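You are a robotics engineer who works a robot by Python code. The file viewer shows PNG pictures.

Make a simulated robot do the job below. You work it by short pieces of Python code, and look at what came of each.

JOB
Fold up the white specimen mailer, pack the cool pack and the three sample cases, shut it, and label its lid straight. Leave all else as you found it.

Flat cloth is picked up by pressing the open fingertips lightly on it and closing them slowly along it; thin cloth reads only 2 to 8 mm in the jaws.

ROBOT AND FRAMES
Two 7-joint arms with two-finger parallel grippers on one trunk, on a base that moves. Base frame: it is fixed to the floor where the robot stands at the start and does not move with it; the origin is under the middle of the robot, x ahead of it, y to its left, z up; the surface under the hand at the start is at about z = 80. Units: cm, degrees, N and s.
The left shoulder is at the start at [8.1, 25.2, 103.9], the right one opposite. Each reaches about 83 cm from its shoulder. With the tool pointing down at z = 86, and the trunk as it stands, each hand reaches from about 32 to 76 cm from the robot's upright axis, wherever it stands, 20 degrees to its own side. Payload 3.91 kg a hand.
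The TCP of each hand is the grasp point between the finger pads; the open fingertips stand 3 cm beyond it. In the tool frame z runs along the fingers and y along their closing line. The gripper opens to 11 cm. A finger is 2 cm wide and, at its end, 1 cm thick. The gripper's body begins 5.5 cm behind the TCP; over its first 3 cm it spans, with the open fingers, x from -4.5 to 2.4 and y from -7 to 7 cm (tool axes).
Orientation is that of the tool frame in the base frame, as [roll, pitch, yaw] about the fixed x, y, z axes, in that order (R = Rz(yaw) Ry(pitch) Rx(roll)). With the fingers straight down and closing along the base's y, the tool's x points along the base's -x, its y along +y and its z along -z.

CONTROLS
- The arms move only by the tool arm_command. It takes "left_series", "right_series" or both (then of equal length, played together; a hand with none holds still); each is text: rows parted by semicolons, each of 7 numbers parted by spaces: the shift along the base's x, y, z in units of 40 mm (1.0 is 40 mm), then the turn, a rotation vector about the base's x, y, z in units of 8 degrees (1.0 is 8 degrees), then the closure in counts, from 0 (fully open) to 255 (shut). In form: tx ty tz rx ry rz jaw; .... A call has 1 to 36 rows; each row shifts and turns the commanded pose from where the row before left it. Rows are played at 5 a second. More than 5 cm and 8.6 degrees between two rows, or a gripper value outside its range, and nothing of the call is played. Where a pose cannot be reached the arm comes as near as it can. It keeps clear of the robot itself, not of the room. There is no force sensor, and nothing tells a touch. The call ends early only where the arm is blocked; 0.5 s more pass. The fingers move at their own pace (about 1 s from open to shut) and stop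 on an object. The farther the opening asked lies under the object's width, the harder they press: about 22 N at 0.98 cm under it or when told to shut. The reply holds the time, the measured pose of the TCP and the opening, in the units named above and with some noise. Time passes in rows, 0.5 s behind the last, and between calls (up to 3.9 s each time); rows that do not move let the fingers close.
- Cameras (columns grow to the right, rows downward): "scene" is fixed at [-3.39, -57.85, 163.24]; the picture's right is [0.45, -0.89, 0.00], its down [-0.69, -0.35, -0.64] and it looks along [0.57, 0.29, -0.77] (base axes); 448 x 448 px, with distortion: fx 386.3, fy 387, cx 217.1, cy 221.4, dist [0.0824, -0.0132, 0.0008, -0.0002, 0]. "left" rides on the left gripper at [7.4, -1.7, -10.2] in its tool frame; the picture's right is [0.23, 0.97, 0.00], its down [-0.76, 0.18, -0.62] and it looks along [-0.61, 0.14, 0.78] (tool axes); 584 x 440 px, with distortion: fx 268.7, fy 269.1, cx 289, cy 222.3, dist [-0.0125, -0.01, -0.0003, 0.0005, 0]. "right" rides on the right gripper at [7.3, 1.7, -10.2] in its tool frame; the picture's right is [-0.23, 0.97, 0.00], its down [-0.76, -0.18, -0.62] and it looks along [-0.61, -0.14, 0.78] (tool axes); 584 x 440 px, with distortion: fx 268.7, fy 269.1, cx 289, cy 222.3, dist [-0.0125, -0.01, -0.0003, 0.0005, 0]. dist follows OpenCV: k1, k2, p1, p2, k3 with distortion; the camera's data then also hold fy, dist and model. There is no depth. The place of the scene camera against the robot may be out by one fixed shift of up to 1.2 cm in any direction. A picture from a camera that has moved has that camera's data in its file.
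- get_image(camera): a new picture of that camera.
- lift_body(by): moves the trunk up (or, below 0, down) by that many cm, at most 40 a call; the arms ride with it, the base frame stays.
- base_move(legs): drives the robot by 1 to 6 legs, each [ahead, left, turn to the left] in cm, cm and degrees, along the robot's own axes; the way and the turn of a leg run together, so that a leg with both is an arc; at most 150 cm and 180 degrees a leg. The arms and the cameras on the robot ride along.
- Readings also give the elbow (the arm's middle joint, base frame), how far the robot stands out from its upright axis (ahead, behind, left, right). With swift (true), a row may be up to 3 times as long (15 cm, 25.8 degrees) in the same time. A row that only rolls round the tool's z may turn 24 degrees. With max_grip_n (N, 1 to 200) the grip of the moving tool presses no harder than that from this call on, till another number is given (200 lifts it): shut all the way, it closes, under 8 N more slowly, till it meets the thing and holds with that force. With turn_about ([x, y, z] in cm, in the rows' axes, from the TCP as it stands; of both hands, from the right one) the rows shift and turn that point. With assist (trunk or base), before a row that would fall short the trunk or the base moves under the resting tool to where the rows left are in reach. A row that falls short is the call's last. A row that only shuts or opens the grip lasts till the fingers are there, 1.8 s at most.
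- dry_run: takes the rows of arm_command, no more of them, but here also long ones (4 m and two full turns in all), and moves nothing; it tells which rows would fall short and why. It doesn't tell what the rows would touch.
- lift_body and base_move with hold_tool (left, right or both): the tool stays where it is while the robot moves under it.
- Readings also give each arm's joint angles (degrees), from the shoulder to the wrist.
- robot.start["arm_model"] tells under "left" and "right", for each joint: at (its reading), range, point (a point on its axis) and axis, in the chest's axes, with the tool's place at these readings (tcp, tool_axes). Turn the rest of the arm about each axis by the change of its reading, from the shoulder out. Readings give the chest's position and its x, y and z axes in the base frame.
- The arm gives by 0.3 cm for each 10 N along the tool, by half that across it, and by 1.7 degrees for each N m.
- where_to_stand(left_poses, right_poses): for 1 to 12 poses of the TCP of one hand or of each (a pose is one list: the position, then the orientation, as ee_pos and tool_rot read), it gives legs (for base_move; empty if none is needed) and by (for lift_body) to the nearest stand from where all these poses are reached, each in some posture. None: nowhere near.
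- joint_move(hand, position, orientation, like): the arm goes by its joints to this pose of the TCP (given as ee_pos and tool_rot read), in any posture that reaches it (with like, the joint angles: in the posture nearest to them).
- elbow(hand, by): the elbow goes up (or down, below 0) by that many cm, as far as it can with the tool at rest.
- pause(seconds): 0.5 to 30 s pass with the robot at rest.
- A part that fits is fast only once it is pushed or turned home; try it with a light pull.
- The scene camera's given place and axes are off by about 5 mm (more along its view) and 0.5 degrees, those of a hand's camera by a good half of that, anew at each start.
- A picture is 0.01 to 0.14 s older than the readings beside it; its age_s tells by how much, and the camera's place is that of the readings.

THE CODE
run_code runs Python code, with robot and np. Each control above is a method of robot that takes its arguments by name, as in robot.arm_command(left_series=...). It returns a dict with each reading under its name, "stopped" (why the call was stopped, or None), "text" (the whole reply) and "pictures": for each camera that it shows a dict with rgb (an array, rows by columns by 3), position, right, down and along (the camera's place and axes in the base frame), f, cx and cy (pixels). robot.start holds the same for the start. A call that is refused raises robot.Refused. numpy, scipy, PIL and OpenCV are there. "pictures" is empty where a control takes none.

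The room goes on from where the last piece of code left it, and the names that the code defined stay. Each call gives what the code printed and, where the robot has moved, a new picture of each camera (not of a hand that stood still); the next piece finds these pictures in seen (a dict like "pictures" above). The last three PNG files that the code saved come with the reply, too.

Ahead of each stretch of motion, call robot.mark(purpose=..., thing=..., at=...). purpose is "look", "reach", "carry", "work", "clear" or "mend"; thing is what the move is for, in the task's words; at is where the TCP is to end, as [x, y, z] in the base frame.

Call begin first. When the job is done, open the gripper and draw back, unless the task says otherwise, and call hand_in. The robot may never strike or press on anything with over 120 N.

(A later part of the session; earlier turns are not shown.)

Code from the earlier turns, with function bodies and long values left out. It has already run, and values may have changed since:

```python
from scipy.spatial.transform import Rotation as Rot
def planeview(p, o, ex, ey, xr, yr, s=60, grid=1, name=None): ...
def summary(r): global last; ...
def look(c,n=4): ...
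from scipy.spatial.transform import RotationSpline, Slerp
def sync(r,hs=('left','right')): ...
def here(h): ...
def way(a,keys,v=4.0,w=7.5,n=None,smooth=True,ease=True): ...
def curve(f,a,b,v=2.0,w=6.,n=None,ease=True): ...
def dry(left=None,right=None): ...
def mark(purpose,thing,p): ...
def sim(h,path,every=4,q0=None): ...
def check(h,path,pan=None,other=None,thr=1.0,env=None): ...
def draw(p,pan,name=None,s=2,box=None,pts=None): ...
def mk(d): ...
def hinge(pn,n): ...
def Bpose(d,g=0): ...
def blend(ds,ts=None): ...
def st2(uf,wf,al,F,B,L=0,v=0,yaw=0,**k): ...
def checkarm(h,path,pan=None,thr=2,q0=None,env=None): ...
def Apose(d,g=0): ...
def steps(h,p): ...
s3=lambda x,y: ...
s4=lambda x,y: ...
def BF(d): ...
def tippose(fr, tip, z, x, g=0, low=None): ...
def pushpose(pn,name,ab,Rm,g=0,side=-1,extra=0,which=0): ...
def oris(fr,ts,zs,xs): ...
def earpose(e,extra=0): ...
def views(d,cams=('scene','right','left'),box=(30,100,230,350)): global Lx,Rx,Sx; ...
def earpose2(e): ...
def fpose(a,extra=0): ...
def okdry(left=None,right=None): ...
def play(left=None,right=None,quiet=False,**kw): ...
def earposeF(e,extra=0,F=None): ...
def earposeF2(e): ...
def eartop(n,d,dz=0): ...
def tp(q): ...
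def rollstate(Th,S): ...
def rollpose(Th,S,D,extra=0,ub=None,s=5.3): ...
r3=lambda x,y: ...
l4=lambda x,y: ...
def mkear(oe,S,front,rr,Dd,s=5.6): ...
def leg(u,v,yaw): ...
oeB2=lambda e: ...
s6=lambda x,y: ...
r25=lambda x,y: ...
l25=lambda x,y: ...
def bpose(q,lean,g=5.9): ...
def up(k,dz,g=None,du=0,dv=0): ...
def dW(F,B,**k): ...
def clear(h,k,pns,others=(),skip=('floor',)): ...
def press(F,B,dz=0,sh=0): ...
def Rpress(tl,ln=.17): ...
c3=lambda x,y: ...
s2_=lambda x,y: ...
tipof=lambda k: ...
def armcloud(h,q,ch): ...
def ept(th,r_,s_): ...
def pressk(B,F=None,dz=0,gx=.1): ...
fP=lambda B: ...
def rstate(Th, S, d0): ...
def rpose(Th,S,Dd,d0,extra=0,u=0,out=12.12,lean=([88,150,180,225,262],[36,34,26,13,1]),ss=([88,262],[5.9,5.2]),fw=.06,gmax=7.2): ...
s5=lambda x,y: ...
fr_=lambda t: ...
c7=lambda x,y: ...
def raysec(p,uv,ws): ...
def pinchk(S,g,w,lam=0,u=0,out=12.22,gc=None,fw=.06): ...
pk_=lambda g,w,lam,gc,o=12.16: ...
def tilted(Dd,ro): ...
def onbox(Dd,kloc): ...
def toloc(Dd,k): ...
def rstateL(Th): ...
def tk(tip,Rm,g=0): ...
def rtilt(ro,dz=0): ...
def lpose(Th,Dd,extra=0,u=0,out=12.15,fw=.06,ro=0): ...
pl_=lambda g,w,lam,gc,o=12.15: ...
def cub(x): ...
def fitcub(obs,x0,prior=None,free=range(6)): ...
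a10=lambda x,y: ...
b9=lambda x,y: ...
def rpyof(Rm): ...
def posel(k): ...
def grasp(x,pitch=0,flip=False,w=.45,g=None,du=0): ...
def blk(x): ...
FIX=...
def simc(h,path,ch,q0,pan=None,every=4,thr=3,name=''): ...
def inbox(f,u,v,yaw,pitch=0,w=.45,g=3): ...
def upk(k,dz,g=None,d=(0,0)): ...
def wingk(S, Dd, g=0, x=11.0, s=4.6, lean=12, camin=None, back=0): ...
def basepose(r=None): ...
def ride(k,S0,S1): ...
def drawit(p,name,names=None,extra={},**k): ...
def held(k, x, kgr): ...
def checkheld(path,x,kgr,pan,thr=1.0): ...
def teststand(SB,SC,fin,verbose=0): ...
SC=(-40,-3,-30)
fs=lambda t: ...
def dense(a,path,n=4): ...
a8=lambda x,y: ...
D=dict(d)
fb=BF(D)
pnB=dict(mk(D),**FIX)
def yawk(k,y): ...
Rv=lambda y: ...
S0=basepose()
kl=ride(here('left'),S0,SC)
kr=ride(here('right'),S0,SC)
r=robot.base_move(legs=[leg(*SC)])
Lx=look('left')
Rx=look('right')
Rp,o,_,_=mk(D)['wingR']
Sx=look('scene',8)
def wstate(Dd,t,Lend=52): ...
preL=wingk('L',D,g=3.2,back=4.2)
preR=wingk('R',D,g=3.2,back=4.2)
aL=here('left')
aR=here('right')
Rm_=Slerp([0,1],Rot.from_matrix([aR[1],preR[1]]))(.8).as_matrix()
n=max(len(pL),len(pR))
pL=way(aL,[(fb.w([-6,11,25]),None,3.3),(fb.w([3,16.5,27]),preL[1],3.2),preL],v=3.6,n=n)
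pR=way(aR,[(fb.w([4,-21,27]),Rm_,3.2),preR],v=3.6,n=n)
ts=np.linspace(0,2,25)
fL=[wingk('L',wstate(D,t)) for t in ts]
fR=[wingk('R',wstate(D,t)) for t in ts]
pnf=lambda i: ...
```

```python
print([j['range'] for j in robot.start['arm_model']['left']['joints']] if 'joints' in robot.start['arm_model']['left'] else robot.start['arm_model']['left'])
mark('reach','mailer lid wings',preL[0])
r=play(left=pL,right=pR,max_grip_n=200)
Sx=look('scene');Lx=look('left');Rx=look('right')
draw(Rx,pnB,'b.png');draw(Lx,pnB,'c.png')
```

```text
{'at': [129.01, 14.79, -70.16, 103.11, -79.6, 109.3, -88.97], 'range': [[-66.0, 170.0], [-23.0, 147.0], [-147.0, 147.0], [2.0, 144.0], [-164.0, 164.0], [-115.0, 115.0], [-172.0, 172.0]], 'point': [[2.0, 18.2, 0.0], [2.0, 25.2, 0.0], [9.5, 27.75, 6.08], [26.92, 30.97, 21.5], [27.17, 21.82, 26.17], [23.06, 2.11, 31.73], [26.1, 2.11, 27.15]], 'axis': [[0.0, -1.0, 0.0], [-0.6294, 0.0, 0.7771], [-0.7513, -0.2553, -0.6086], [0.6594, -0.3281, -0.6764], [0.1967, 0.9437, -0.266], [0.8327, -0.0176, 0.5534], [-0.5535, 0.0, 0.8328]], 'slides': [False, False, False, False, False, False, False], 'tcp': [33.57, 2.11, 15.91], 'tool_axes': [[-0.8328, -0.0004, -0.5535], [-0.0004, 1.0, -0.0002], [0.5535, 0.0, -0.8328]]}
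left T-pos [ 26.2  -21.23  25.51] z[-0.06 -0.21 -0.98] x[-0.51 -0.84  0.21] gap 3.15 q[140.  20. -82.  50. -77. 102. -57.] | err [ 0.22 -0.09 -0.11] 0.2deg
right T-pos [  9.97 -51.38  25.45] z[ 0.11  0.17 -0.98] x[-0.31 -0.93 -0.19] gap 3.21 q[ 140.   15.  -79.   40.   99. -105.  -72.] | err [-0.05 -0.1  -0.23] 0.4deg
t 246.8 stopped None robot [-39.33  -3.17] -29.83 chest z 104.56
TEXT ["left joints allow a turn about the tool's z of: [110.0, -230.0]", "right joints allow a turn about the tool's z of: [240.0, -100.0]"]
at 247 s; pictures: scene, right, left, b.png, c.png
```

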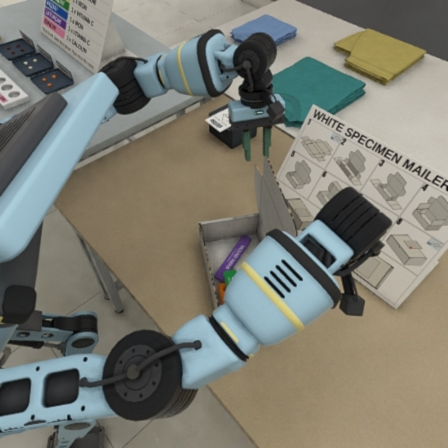

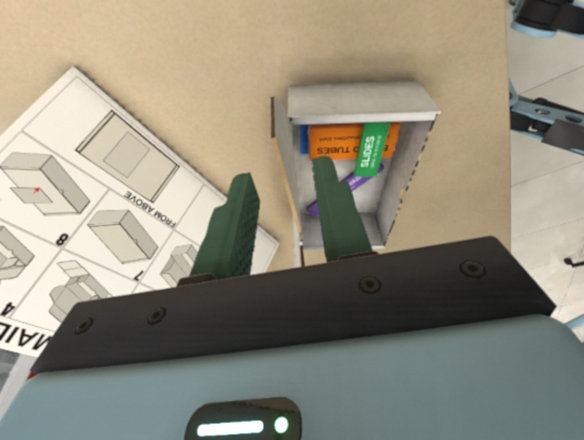

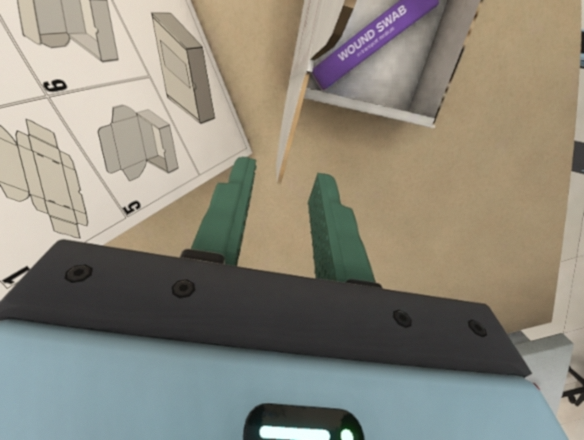

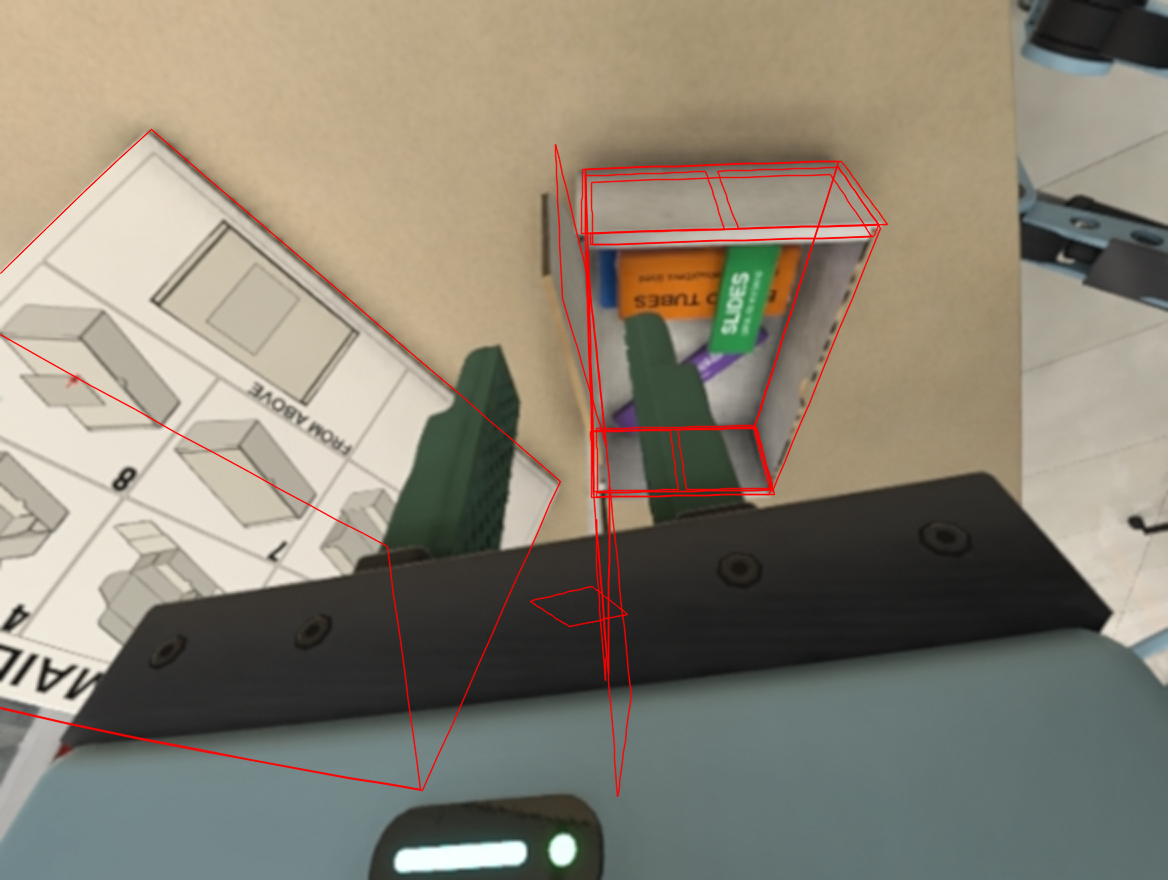

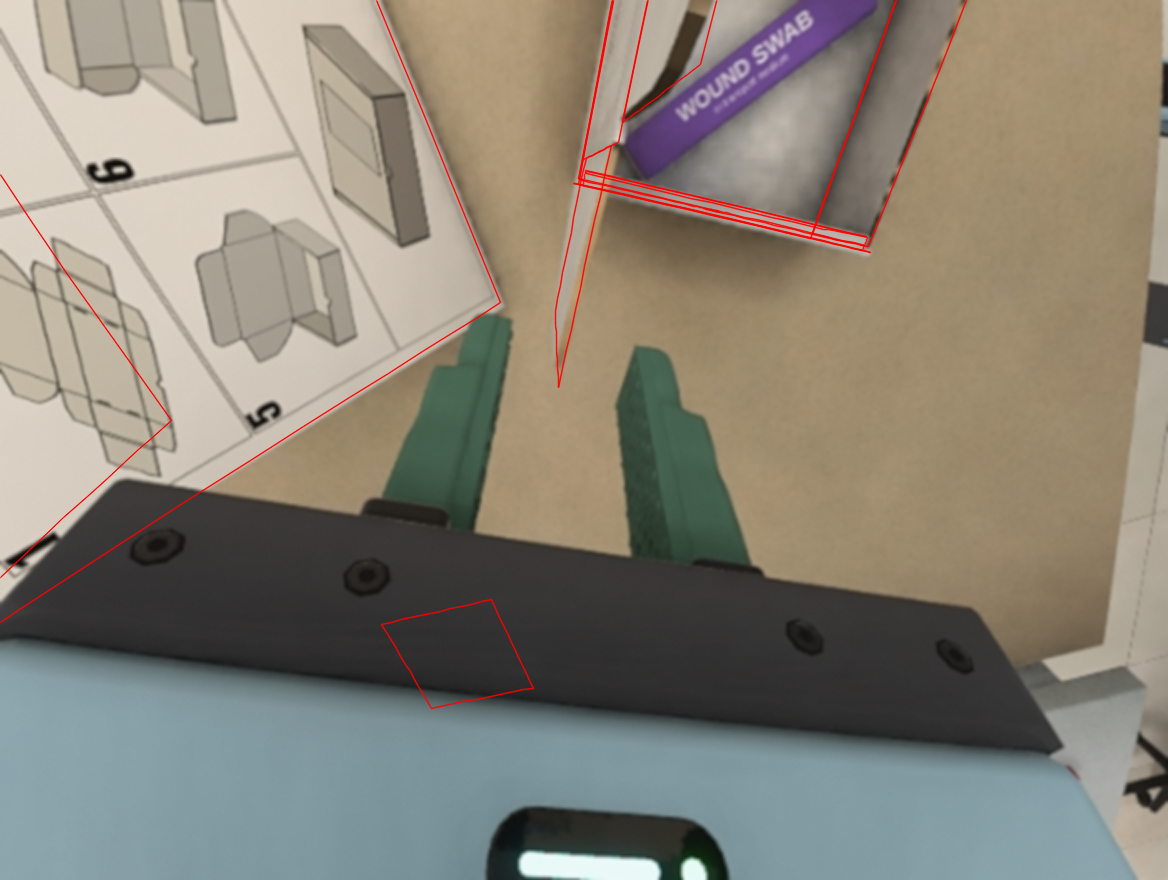

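```python
D['wR']=-12.3;D['L']=3.0
XW=10.6
gL=wingk('L',D,g=2.0,x=XW);gR=wingk('R',D,g=2.0,x=XW)
dL=way(here('left'),[gL],v=1.6,n=4);dR=way(here('right'),[gR],v=1.6,n=4)
check('left',[upk(gL,0,g=0)],dict(mk(D),**FIX),thr=1.5)
mark('reach','mailer lid wings',gL[0])
r=play(left=dL+[upk(gL,0,g=0)],right=dR+[upk(gR,0,g=0)])
D0w=dict(D)
if 0.03<r['left_finger_gap']<.4 and 0.03<r['right_finger_gap']<.4:
    fR=curve(lambda t:wingk('R',wstate(D0w,t),x=XW),0,1,v=1.5,w=6.5)
    fL=curve(lambda t:wingk('L',wstate(D0w,t),x=XW),0,1,n=len(fR))
    mark('work','mailer lid wings',fL[-1][0])
    r=play(left=fL,right=fR)
D=wstate(D0w,1)
views(D,box=(180,130,360,340))
```

```text
left near: {'finger-wingL': '-0.10@0(0-0)', 'cam-tuck': '1.44@0(0-0)'}
left T-pos [ 25.64 -22.21  21.12] z[-0.06 -0.21 -0.98] x[-0.51 -0.84  0.21] gap 0.23 q[136.  22. -83.  56. -79.  97. -54.] | err [-0.12 -0.19  0.  ] 0.2deg
right T-pos [ 10.65 -50.77  21.1 ] z[ 0.11  0.17 -0.98] x[-0.28 -0.94 -0.2 ] gap 0.23 q[ 135.   16.  -78.   46.   98. -102.  -70.] | err [-0.03 -0.14 -0.07] 0.2deg
t 248.4 stopped None robot [-39.33  -3.17] -29.83 chest z 104.56
TEXT ["left joints allow a turn about the tool's z of: [110.0, -230.0]", "right joints allow a turn about the tool's z of: [240.0, -100.0]"]
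left T-pos [ 18.33 -24.26  20.75] z[ 0.24 -0.12 -0.96] x[ 0.88 -0.4   0.27] gap 0.20 q[144.  22. -93.  82. -86.  91.  64.] | err [-0.05  0.1  -0.09] 0.4deg
right T-pos [  7.91 -42.68  20.64] z[ 0.22 -0.14 -0.97] x[-0.8   0.54 -0.26] gap 0.20 q[141.  22. -88.  81.  91. -93.  64.] | err [-0.04  0.   -0.2 ] 0.4deg
t 253.1 stopped None robot [-39.33  -3.17] -29.83 chest z 104.51
TEXT ["left joints allow a turn about the tool's z of: [230.0, -110.0]", "right joints allow a turn about the tool's z of: [110.0, -230.0]"]
at 253 s; pictures: scene, right, left, a.png, b.png, c.png
```

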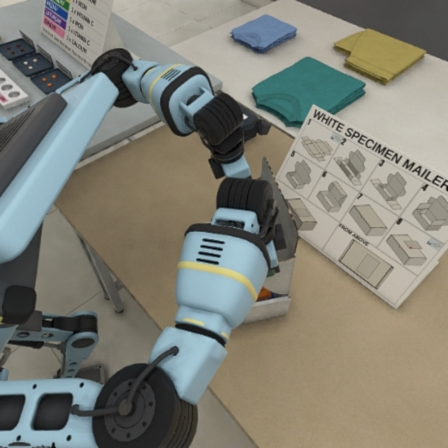

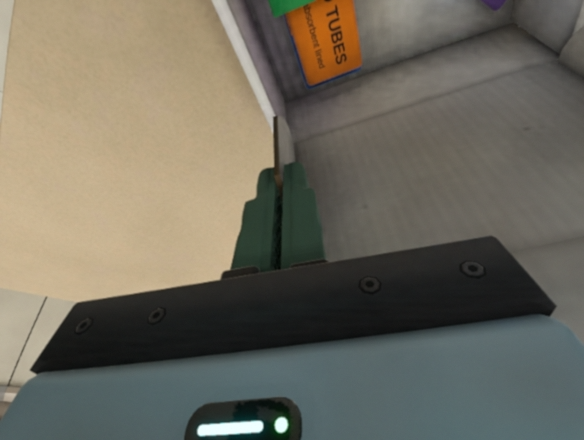

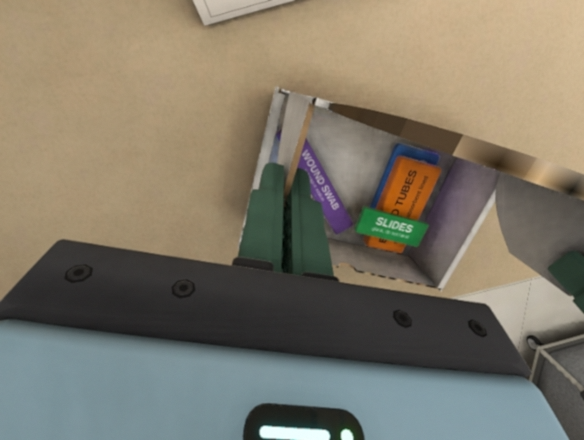

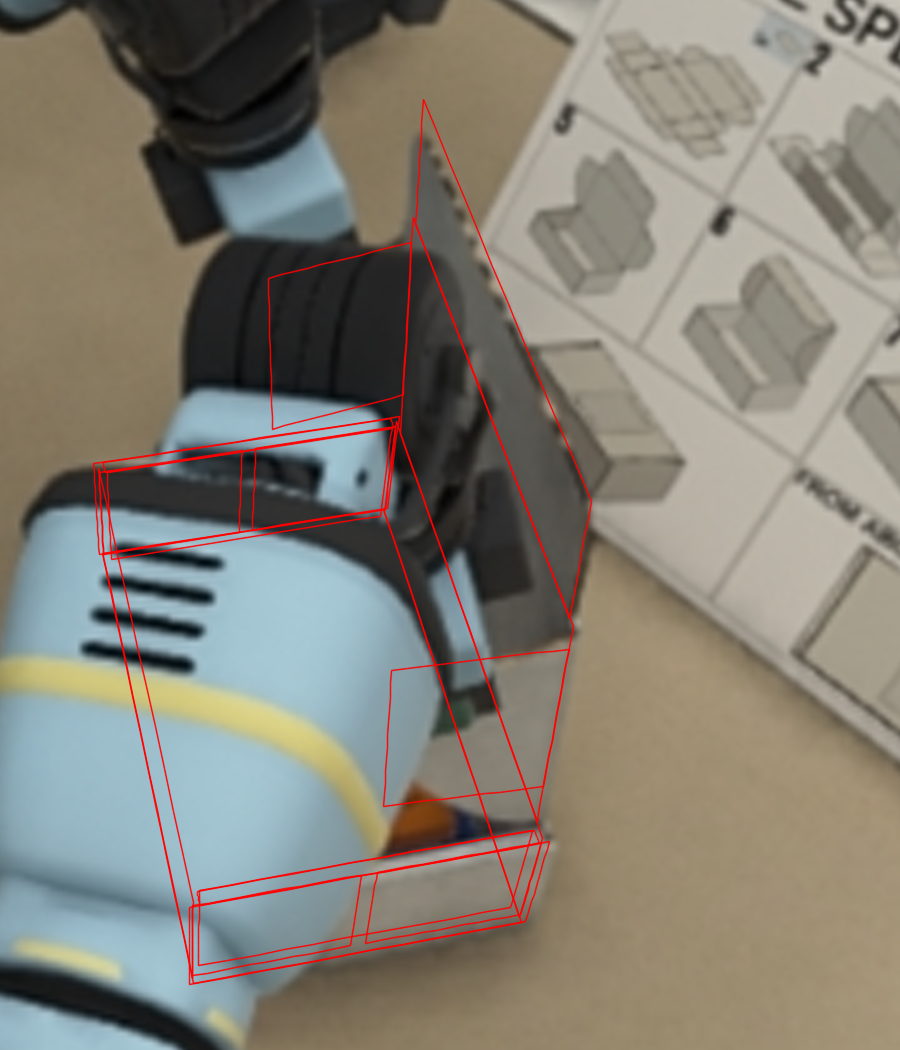

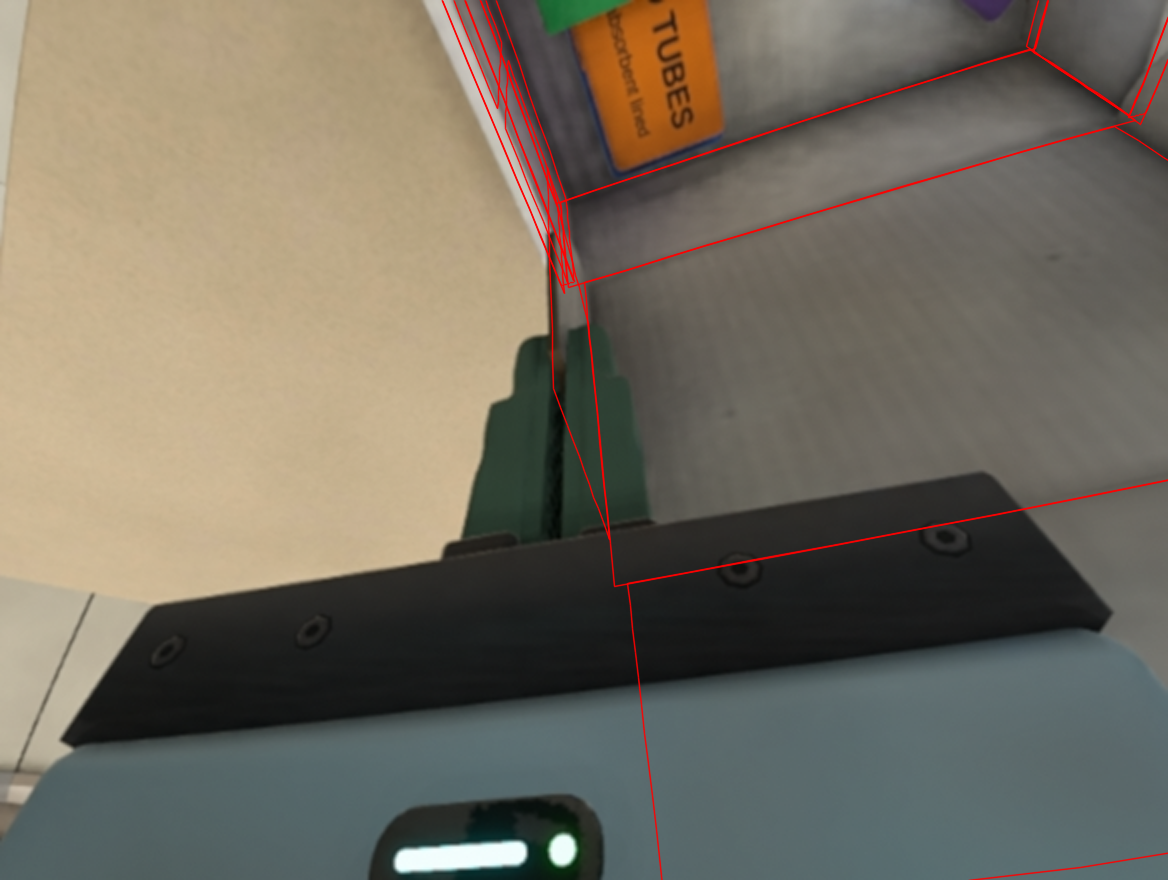

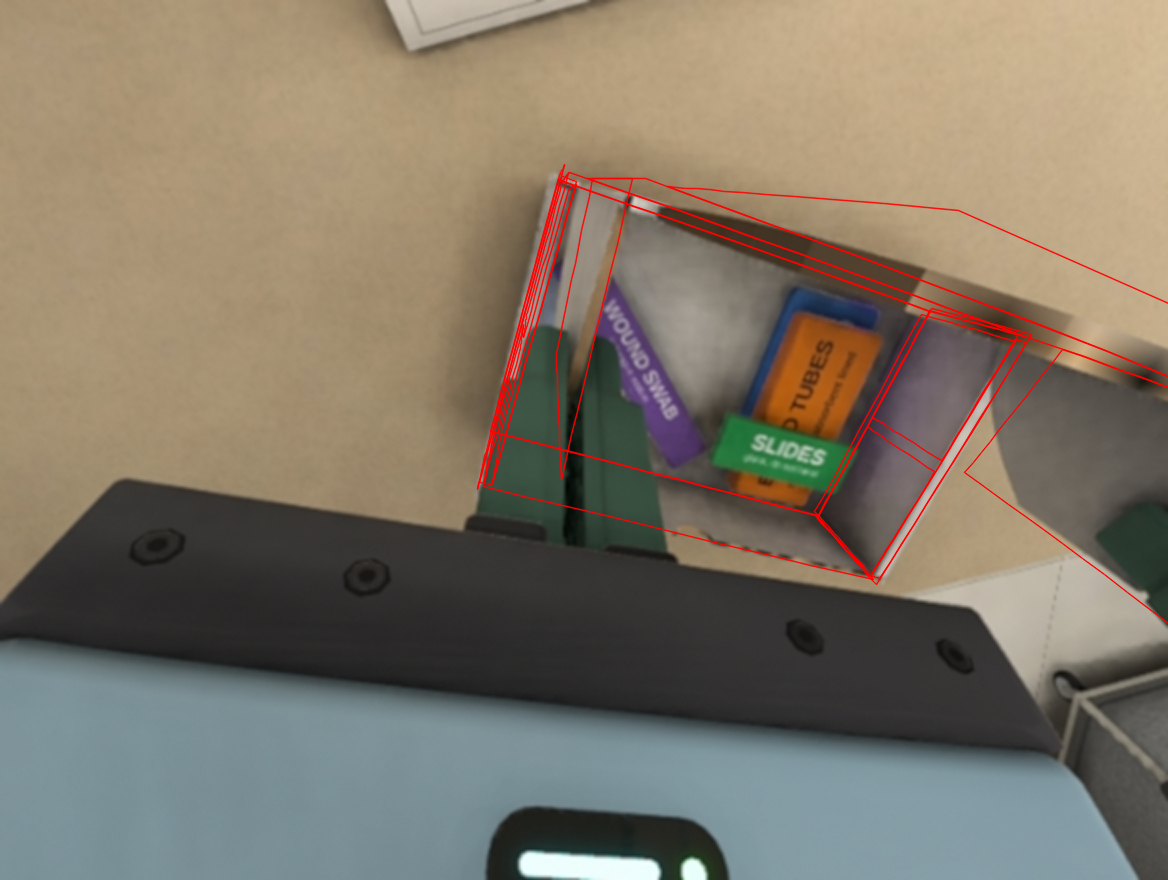

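```python
LE=50
gR_=curve(lambda t:wingk('R',wstate(D0w,t,LE),x=XW),1,2,v=1.3,w=4.0)
gL_=curve(lambda t:wingk('L',wstate(D0w,t,LE),x=XW),1,2,n=len(gR_))
De=wstate(D0w,2,LE)
exL=[wingk('L',De,x=XW,g=1.2,back=3.5)];exR=[wingk('R',De,x=XW,g=1.2,back=3.5)]
exL.append((exL[0][0]+fb.R@[0,4,0],exL[0][1],1.2));exR.append((exR[0][0]+fb.R@[0,-4,0],exR[0][1],1.2))
dry(left=gL_+exL,right=gR_+exR)
sim('left',gL_+exL,every=4);sim('right',gR_+exR,every=4)
mark('work','mailer lid',gL_[-1][0])
r=play(left=gL_,right=gR_)
D=De
views(D,box=(180,130,360,340))
```

```text
15 rows: every row is in reach
   0 [144.  24. -93.  85. -88.  90.  66.] e0.0 elbow [11.  9. 34.]
   4 [ 143.   30.  -94.  107. -104.   84.   83.] e0.0 elbow [12. 13. 33.]
   8 [ 140.   33.  -98.  123. -127.   86.   99.] e0.0 elbow [13. 14. 31.]
   12 [ 136.   32. -106.  132. -149.   92.  112.] e0.0 elbow [13. 13. 29.]
   14 [ 139.   40. -107.  141. -148.   93.  111.] e0.0 elbow [13. 18. 30.]
left min margin 3 max err 0.00
   0 [141.  23. -89.  85.  90. -92.  66.] e0.0 elbow [-24. -53.  33.]
   4 [141.  30. -91. 107.  74. -86.  82.] e0.0 elbow [-27. -56.  32.]
   8 [137.  33. -95. 123.  52. -87.  98.] e0.0 elbow [-28. -57.  30.]
   12 [ 131.   32. -102.  131.   29.  -93.  108.] e0.0 elbow [-27. -57.  27.]
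   14 [ 133.   40. -101.  141.   30.  -95.  107.] e0.0 elbow [-31. -60.  27.]
right min margin 3 max err 0.00
left T-pos [ 11.39 -20.53  12.32] z[ 0.78 -0.42 -0.46] x[ 0.44 -0.16  0.88] gap 0.20 q[ 139.   30. -110.  131. -149.   90.  114.] | err [-0.2  -0.04  0.01] 0.3deg
right T-pos [  1.08 -39.    12.3 ] z[ 0.76 -0.45 -0.46] x[-0.36  0.3  -0.88] gap 0.20 q[ 134.   32. -105.  131.   29.  -92.  110.] | err [-0.08 -0.17 -0.01] 0.6deg
t 256.0 stopped None robot [-39.33  -3.17] -29.83 chest z 104.69
TEXT ["left joints allow a turn about the tool's z of: [310.0, -80.0]", "right joints allow a turn about the tool's z of: [160.0, -310.0]"]
at 256 s; pictures: scene, right, left, a.png, b.png, c.png
```

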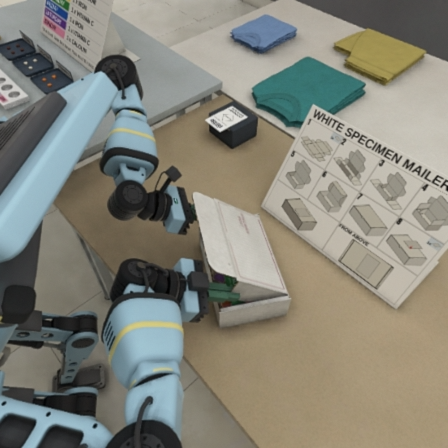

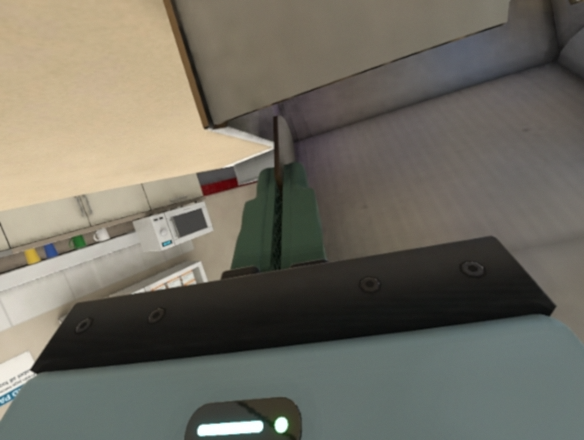

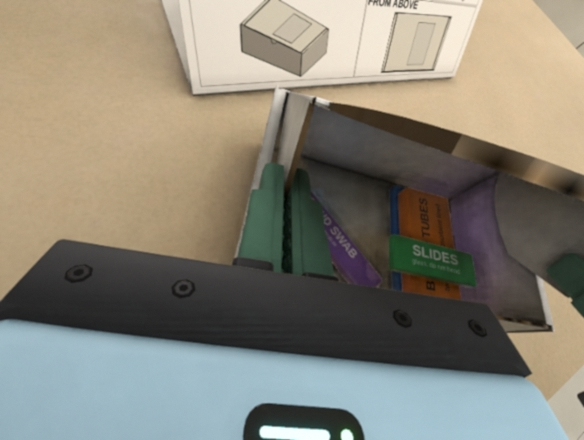

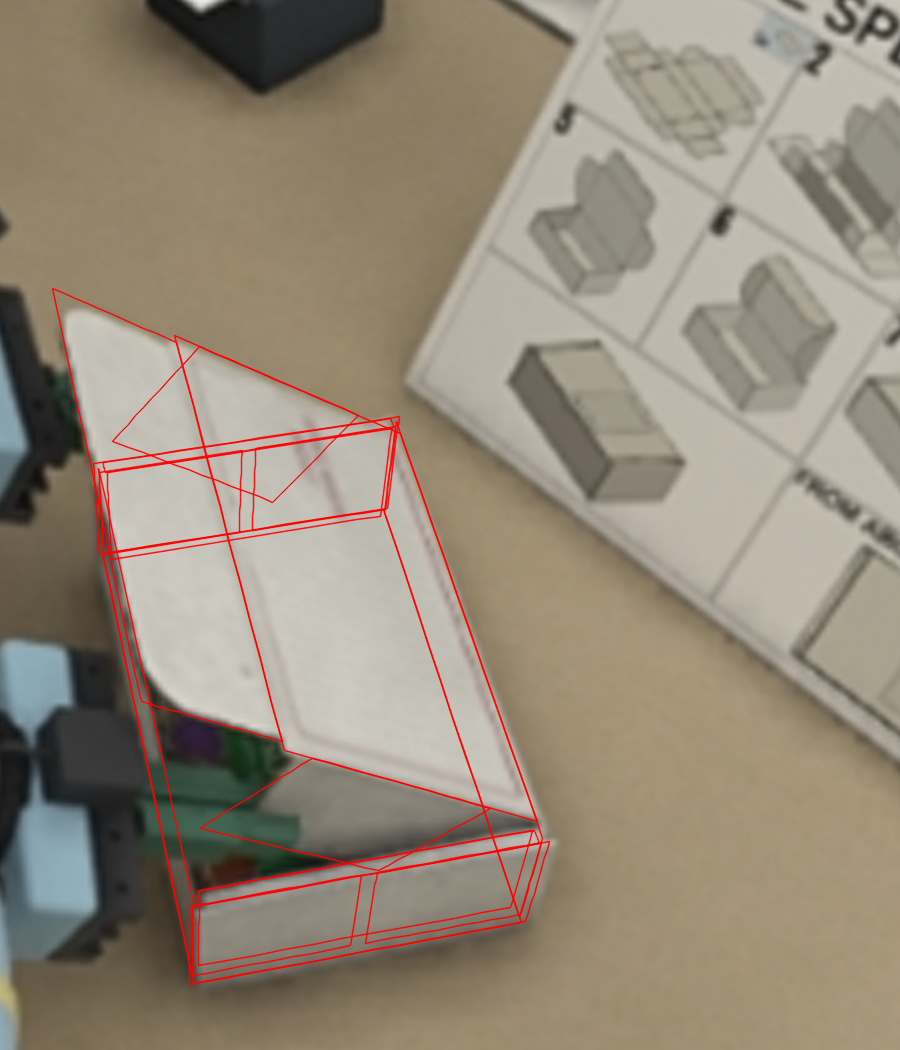

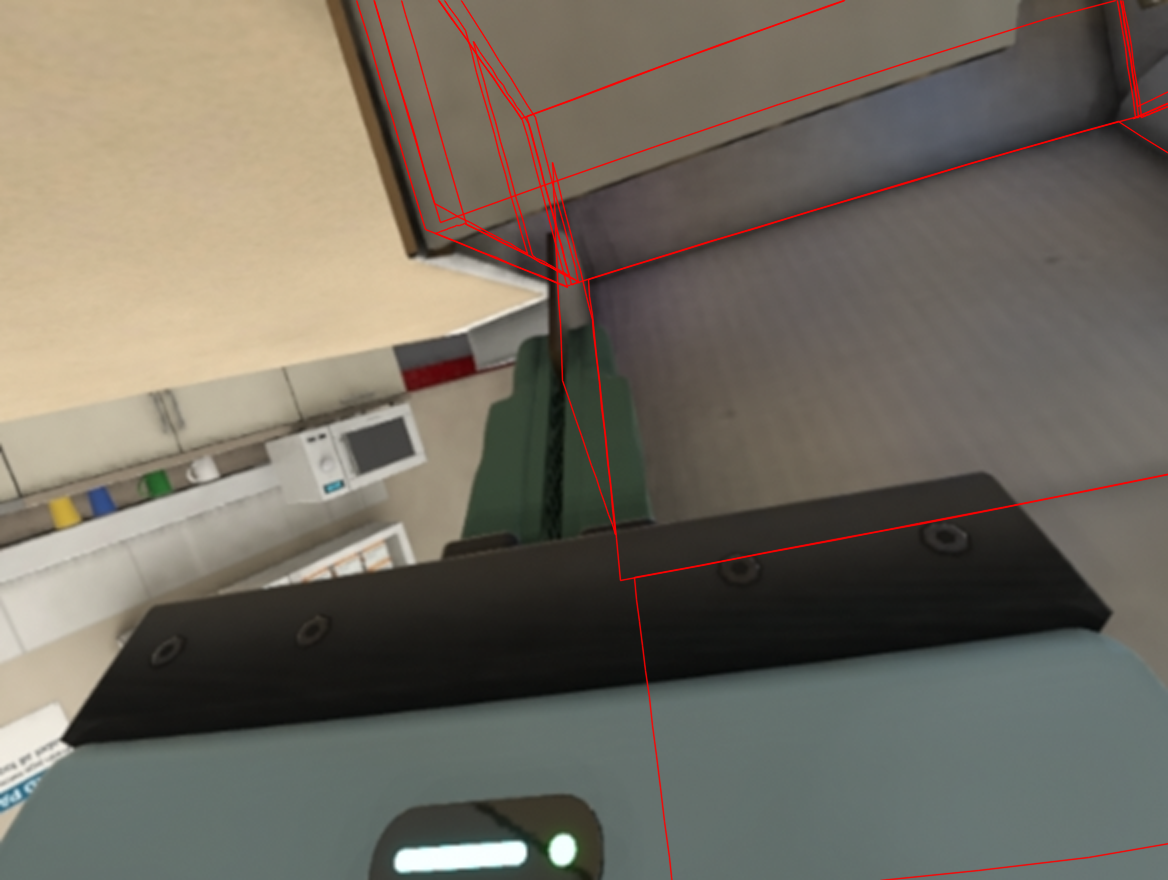

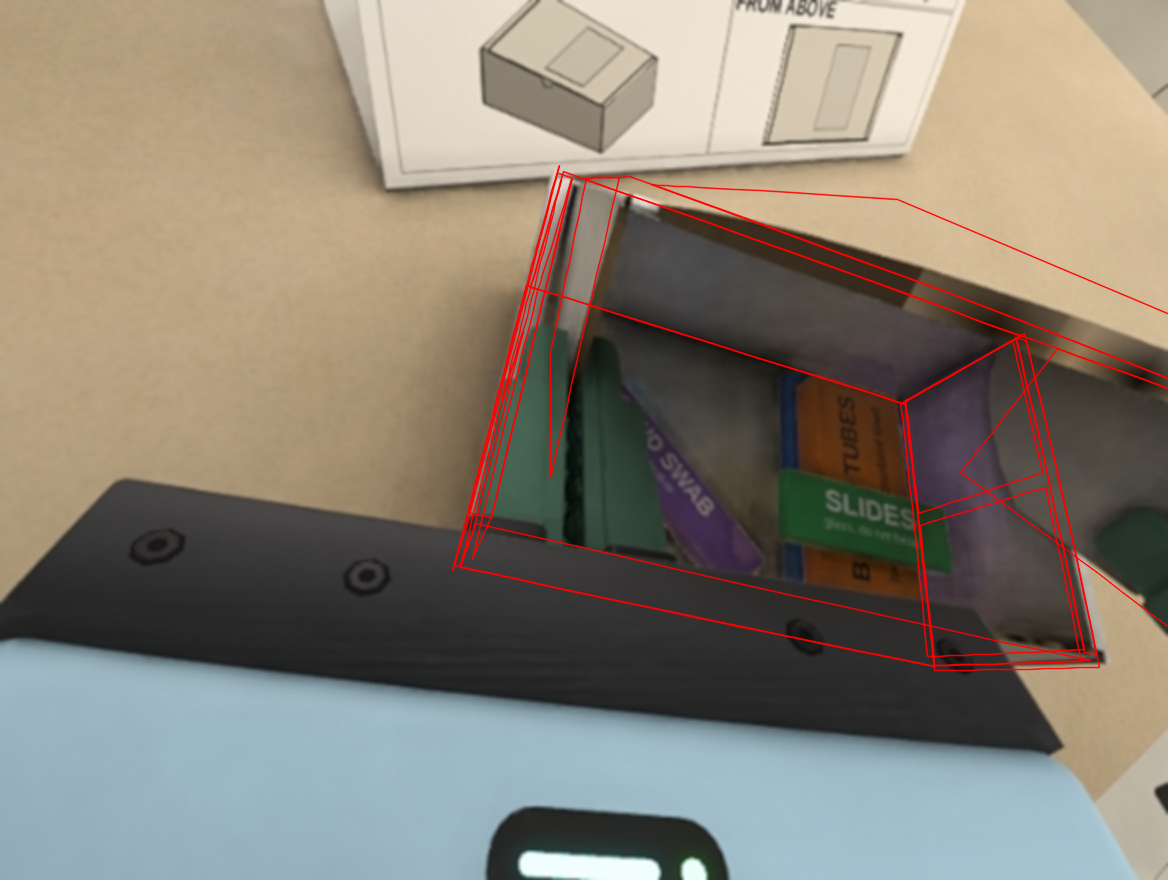

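```python
V0=-2.0
def surf(Dd,n,x,off=.12):
    Rm,o,_,_=mk(Dd)[n];return fb.l(o+Rm@[x,V0,-off])
def abpose(PB,tilt,g,gc=None):
    # PB: inner tip edge of the front finger (box frame); tilt>0: hand leans toward the robot
    t=np.radians(tilt);z=np.array([np.sin(t),0,-np.cos(t)]);e=np.array([np.cos(t),0,np.sin(t)])
    return tippose(fb,PB+e*g/2,z,[0,-1,0],g if gc is None else gc)
def ph1(Dd,b=4.5,g=7.0,lift=0):
    th=Dd['L']+Dd['T']
    PB=surf(Dd,'tuck',b) if th>=90 else surf(Dd,'tuck',b+.8)+[.8,0,0]
    return abpose(PB+[0,0,lift],0,g)
def ph2(Dd,a=4.0,b=4.5,sq=0):
    PB=surf(Dd,'tuck',b);PA=surf(Dd,'lid',15-a);d=PA-PB;g=np.linalg.norm(d)
    return abpose(PB,np.degrees(np.arctan2(d[2],d[0])),g,g-sq)
for L_,T_ in[(50,70),(50,74),(50,90),(52,100),(54,113),(60,113),(67,113)]:
    d=dict(D,L=L_,T=T_);k=ph2(d);print(L_,T_,fb.l(k[0]),(fb.R.T@k[1])[:,2],round(k[2],2),'tip',surf(d,'tuck',7.1))
Dw=dict(D,wL=88,wR=88,T=0)
kR=here('right');k0=(kR[0],kR[1],2.0)
k1=(kR[0]-3.6*kR[1][:,2],kR[1],2.0)
kpre=ph1(Dw,lift=1.5)
sl=Slerp([0,1],Rot.from_matrix([kR[1],kpre[1]]))
def tipk(t,f,g): Rm=sl(f).as_matrix();return (fb.w(t)-3*Rm[:,2],Rm,g)
print('tip1',fb.l(k1[0]+3*k1[1][:,2]),'pre',fb.l(kpre[0]))
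keys=[k1,tipk([-7,-15,13.5],.12,2.0),tipk([-5,-17,20],.5,4),tipk([-4,-12.5,24.5],.85,6.5),upk(kpre,.8)]
pR=way(k0,keys,v=3.2);print(len(pR))
dd=dense(k0,pR,3);pnw=dict(mk(Dw),**FIX)
check('right',dd,pnw,other=[here('left')],thr=1.5);checkarm('right',dd,pnw)
t1=[ph1(dict(Dw,T=t)) for t in np.linspace(0,72,8)]
t2=[ph2(dict(Dw,L=l,T=t)) for l,t in[(50,74),(50,90),(52,100),(54,113),(60,113),(67,113)]]
sim('right',pR+t1+t2,every=2)
dry(right=pR+t1+t2)
```

```text
50 70 [-4.16 -2.   17.93] [-0.05 -0.   -1.  ] 7.11 tip [-10.1  -2.   13.8]
50 74 [-4.19 -2.   17.79] [-0.01 -0.   -1.  ] 6.94 tip [-9.84 -2.   13.37]
50 90 [-4.24 -2.   17.29] [ 0.14 -0.   -0.99] 6.19 tip [-8.55 -2.   11.88]
52 100 [-4.54 -2.   16.58] [ 0.27  0.   -0.96] 5.66 tip [-7.66 -2.   10.62]
54 113 [-4.73 -2.   15.82] [ 0.43 -0.   -0.9 ] 4.91 tip [-6.25 -2.    9.53]
60 113 [-5.52 -2.   14.49] [ 0.52  0.   -0.85] 4.91 tip [-6.37 -2.    8.07]
67 113 [-6.27 -2.   12.84] [ 0.62 -0.   -0.78] 4.91 tip [-6.33 -2.    6.36]
tip1 [ -6.64 -10.53  12.6 ] pre [-3.57 -2.   25.24]
19
right near: {'finger-wingR': '-0.10@2(0-8)', 'body-tuck': '1.36@0(0-1)'}
right arm near: {}
   0 [ 134.   31. -104.  133.   31.  -95.  111.] e0.0 elbow [-27. -57.  28.]
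   2 [ 138.   42. -101.  141.   37.  -88.  100.] e0.0 elbow [-33. -60.  29.]
   4 [142.  51. -98. 138.  51. -75.  76.] e0.0 elbow [-38. -61.  30.]
   6 [145.  54. -94. 130.  69. -70.  51.] e0.0 elbow [-40. -61.  31.]
   8 [145.  52. -90. 120.  84. -74.  28.] e0.0 elbow [-39. -61.  32.]
   10 [146.  47. -86. 110.  95. -81.  10.] e0.0 elbow [-36. -60.  33.]
   12 [146.  38. -84.  98. 102. -91.  -4.] e0.0 elbow [-32. -58.  35.]
   14 [147.  29. -84.  86. 106. -99. -17.] e0.0 elbow [-27. -55.  36.]
   16 [ 147.   16.  -86.   75.  108. -102.  -25.] e0.0 elbow [-22. -50.  37.]
   18 [ 147.    7.  -88.   66.  109. -104.  -29.] e0.0 elbow [-19. -46.  37.]
   20 [ 145.    9.  -90.   72.  109. -100.  -26.] e0.0 elbow [-19. -47.  36.]
   22 [144.  11. -91.  75. 109. -98. -24.] e0.0 elbow [-20. -48.  35.]
   24 [143.  11. -92.  77. 108. -96. -24.] e0.0 elbow [-20. -48.  34.]
   26 [141.  11. -93.  77. 107. -95. -24.] e0.0 elbow [-19. -48.  34.]
   28 [143.  13. -94.  85. 100. -89. -19.] e0.0 elbow [-20. -49.  34.]
   30 [144.  17. -97. 100.  83. -82.  -6.] e0.0 elbow [-22. -50.  35.]
   32 [ 142.   17. -102.  113.   66.  -82.    9.] e0.0 elbow [-22. -51.  33.]
right min margin 3 max err 0.00
33 rows: every row is in reach
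at 256 s; pictures: scene
```

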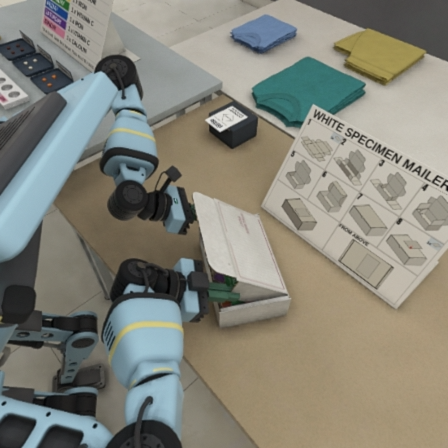

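```python
k0=(kR[0],kR[1],2.4);kh=(kR[0]-1.4*kR[1][:,2],kR[1],2.4);k1=(kR[0]-3.5*kR[1][:,2],kR[1],2.4)
keys=[tipk([-7.3,-14.5,13.4],.1,2.4),tipk([-5,-17,20],.5,4),tipk([-4,-12.5,24.5],.85,6.5),upk(kpre,.5)]
pR=[k0,kh,k1]+way(k1,keys,v=3.4);print(len(pR))
dd=dense(k0,pR,3)
check('right',dd,pnw,other=[here('left')],thr=1.0)
check('right',dd[9:],pnw,thr=1.5)
mark('reach','mailer tuck flap',pR[-1][0])
r=play(right=pR)
D=Dw
views(D,box=(180,130,360,340))
```

```text
20
right near: {'finger-wingR': '0.33@4(0-11)'}
right near: {'finger-wingR': '0.85@2(0-4)', 'finger-tuck': '1.42@50(49-50)'}
left T-pos [ 11.42 -20.67  12.42] z[ 0.78 -0.42 -0.46] x[ 0.44 -0.16  0.88] gap 0.20 q[ 139.   30. -110.  132. -148.   90.  114.] | err [-0.17 -0.18  0.11] 0.4deg
right T-pos [  7.7  -32.59  25.71] z[-0.  0. -1.] x[-0.49 -0.87  0.  ] gap 6.98 q[ 149.    7.  -92.   66.  113. -101.  -30.] | err [ 0.11  0.07 -0.03] 0.1deg
t 260.8 stopped None robot [-39.33  -3.17] -29.83 chest z 104.49
TEXT ["right joints allow a turn about the tool's z of: [210.0, -140.0]"]
at 261 s; pictures: scene, right, a.png, b.png, c.png
```

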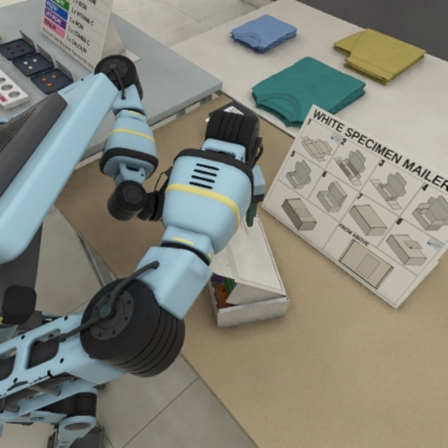

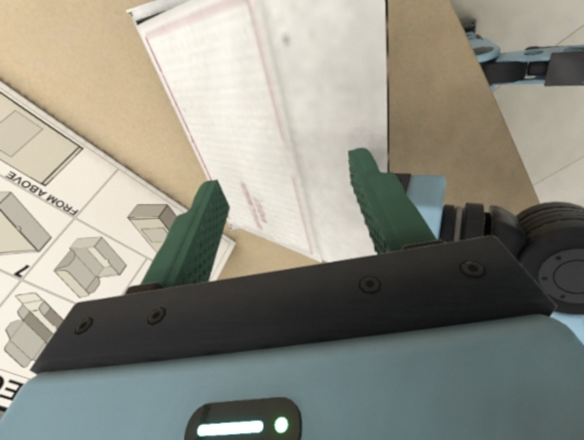

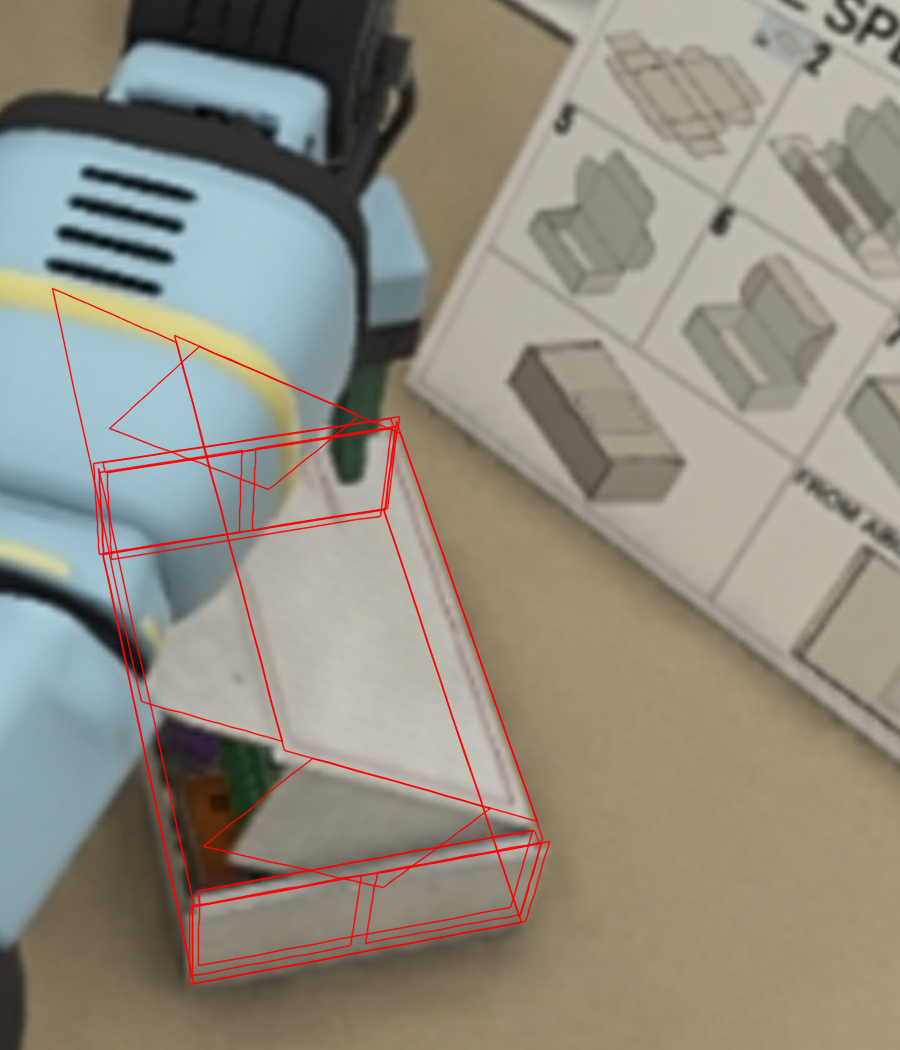

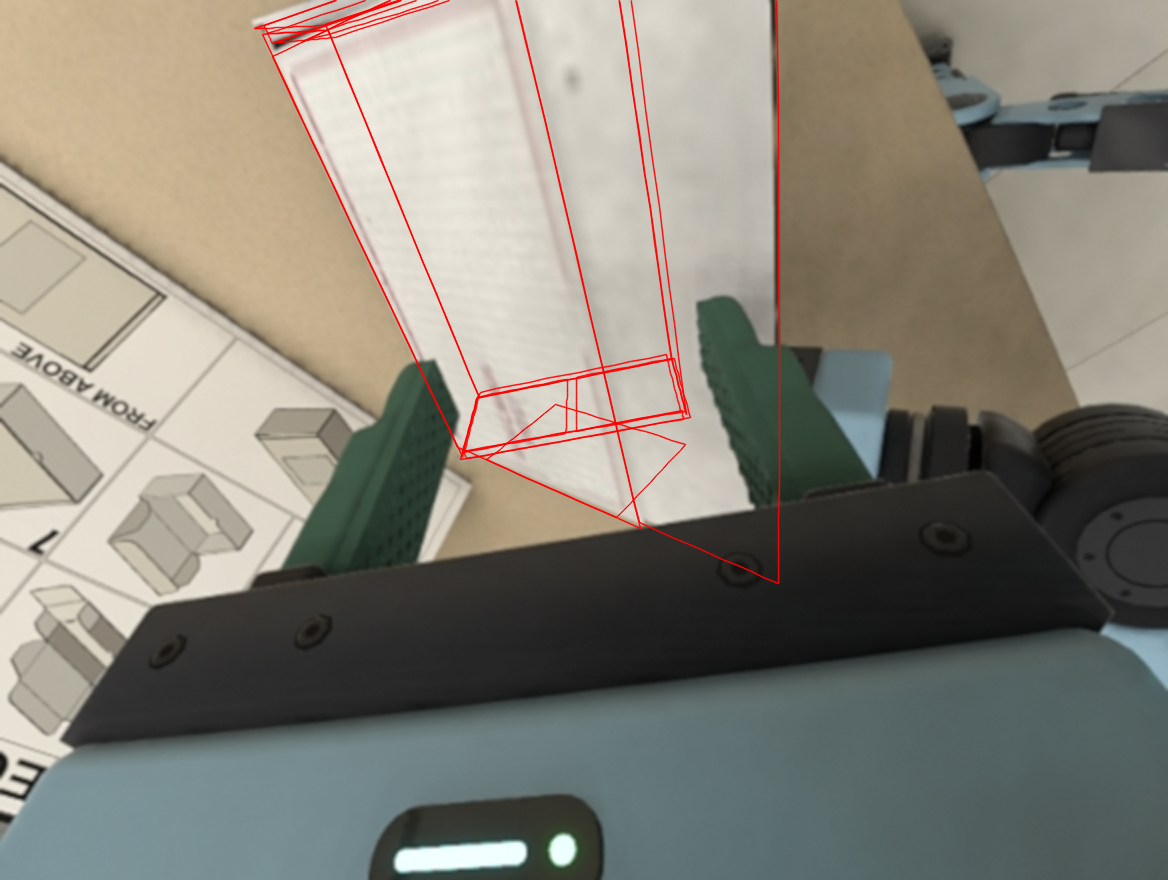

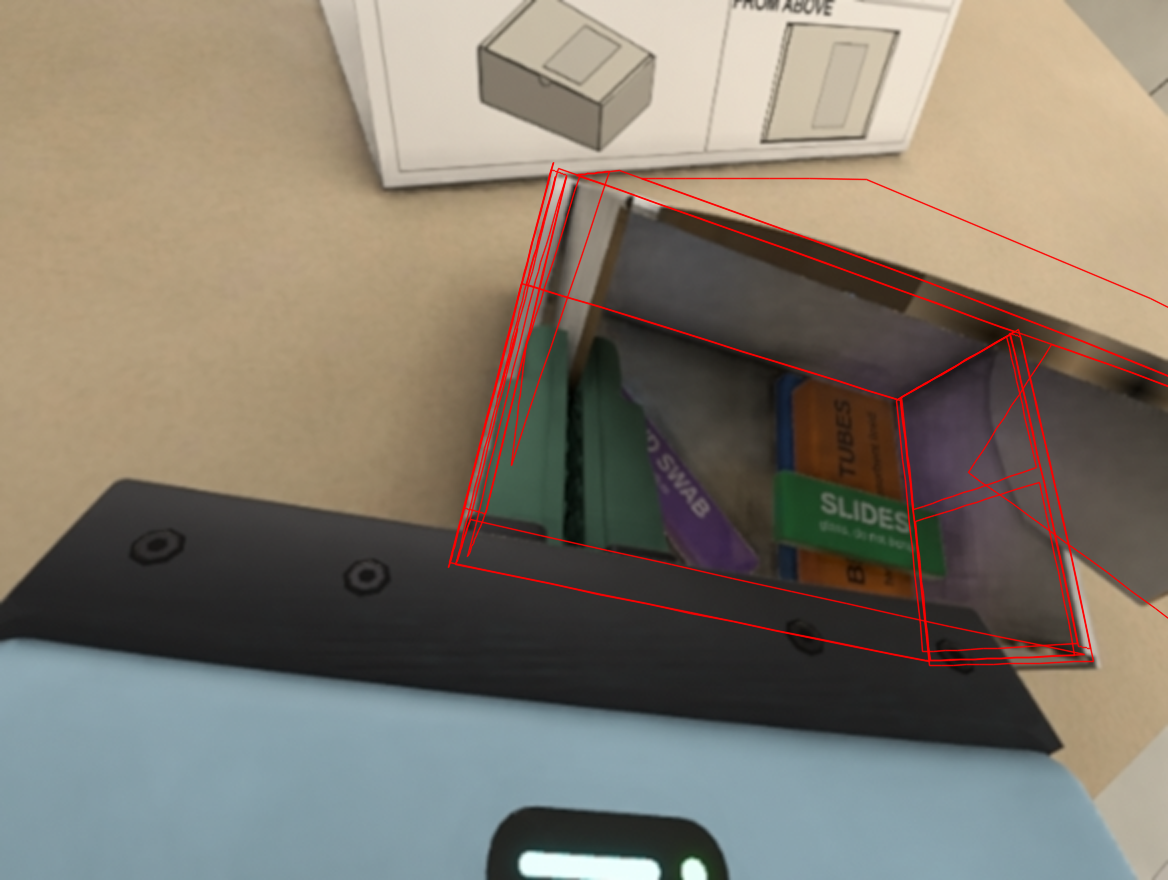

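```python
t0=way(here('right'),[ph1(dict(D,T=0)),ph1(dict(D,T=9)),ph1(dict(D,T=18))],v=1.0)
kL=here('left')
l0=(kL[0],kL[1],2.4);lh=(kL[0]-1.4*kL[1][:,2],kL[1],2.4);l1=(kL[0]-3.5*kL[1][:,2],kL[1],2.4)
l2=(l1[0]+fb.R@[-.3,4,.3],kL[1],2.4);l3=(l1[0]+fb.R@[1,9,1],kL[1],2.4)
pL=[l0,lh,l1]+way(l1,[l2,l3],v=3)
D18=dict(D,T=18)
check('left',dense(l0,pL,3),dict(mk(D18),**FIX),other=[t0[-1]],thr=1.5);checkarm('left',pL,dict(mk(D18),**FIX))
sim('left',pL,every=2)
mark('work','mailer tuck flap',t0[-1][0])
r=play(right=t0,quiet=True)
mark('clear','mailer lid wing',pL[-1][0])
r=play(left=pL)
D=D18
views(D,box=(180,130,360,340))
```

```text
left near: {'finger-wingL': '0.33@4(0-15)', 'body-tuck': '1.03@0(0-3)', 'cam-tuck': '1.20@0(0-2)'}
left arm near: {}
   0 [ 139.   31. -110.  131. -148.   90.  114.] e0.0 elbow [13. 12. 30.]
   2 [ 141.   30. -107.  137. -145.   95.  116.] e0.0 elbow [12. 12. 31.]
   4 [ 142.   38. -108.  141. -146.   93.  113.] e0.0 elbow [12. 17. 31.]
   6 [ 142.   48. -108.  142. -148.   87.  106.] e0.0 elbow [12. 23. 30.]
   7 [ 141.   51. -107.  142. -149.   85.  104.] e0.0 elbow [11. 24. 29.]
left min margin 2 max err 0.00
TEXT ["right joints allow a turn about the tool's z of: [210.0, -140.0]"]
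left T-pos [ 14.13 -11.77  14.94] z[ 0.77 -0.42 -0.47] x[ 0.45 -0.16  0.88] gap 2.41 q[ 146.   50. -112.  142. -148.   83.  107.] | err [-0.06 -0.08 -0.02] 0.3deg
right T-pos [  6.74 -32.21  22.41] z[-0. -0. -1.] x[-0.49 -0.87  0.  ] gap 6.95 q[147.  10. -94.  73. 112. -97. -27.] | err [-0.08  0.01  0.07] 0.2deg
t 264.4 stopped None robot [-39.33  -3.17] -29.83 chest z 104.47
TEXT ["left joints allow a turn about the tool's z of: [290.0, -110.0]"]
at 264 s; pictures: scene, right, left, a.png, b.png, c.png
```

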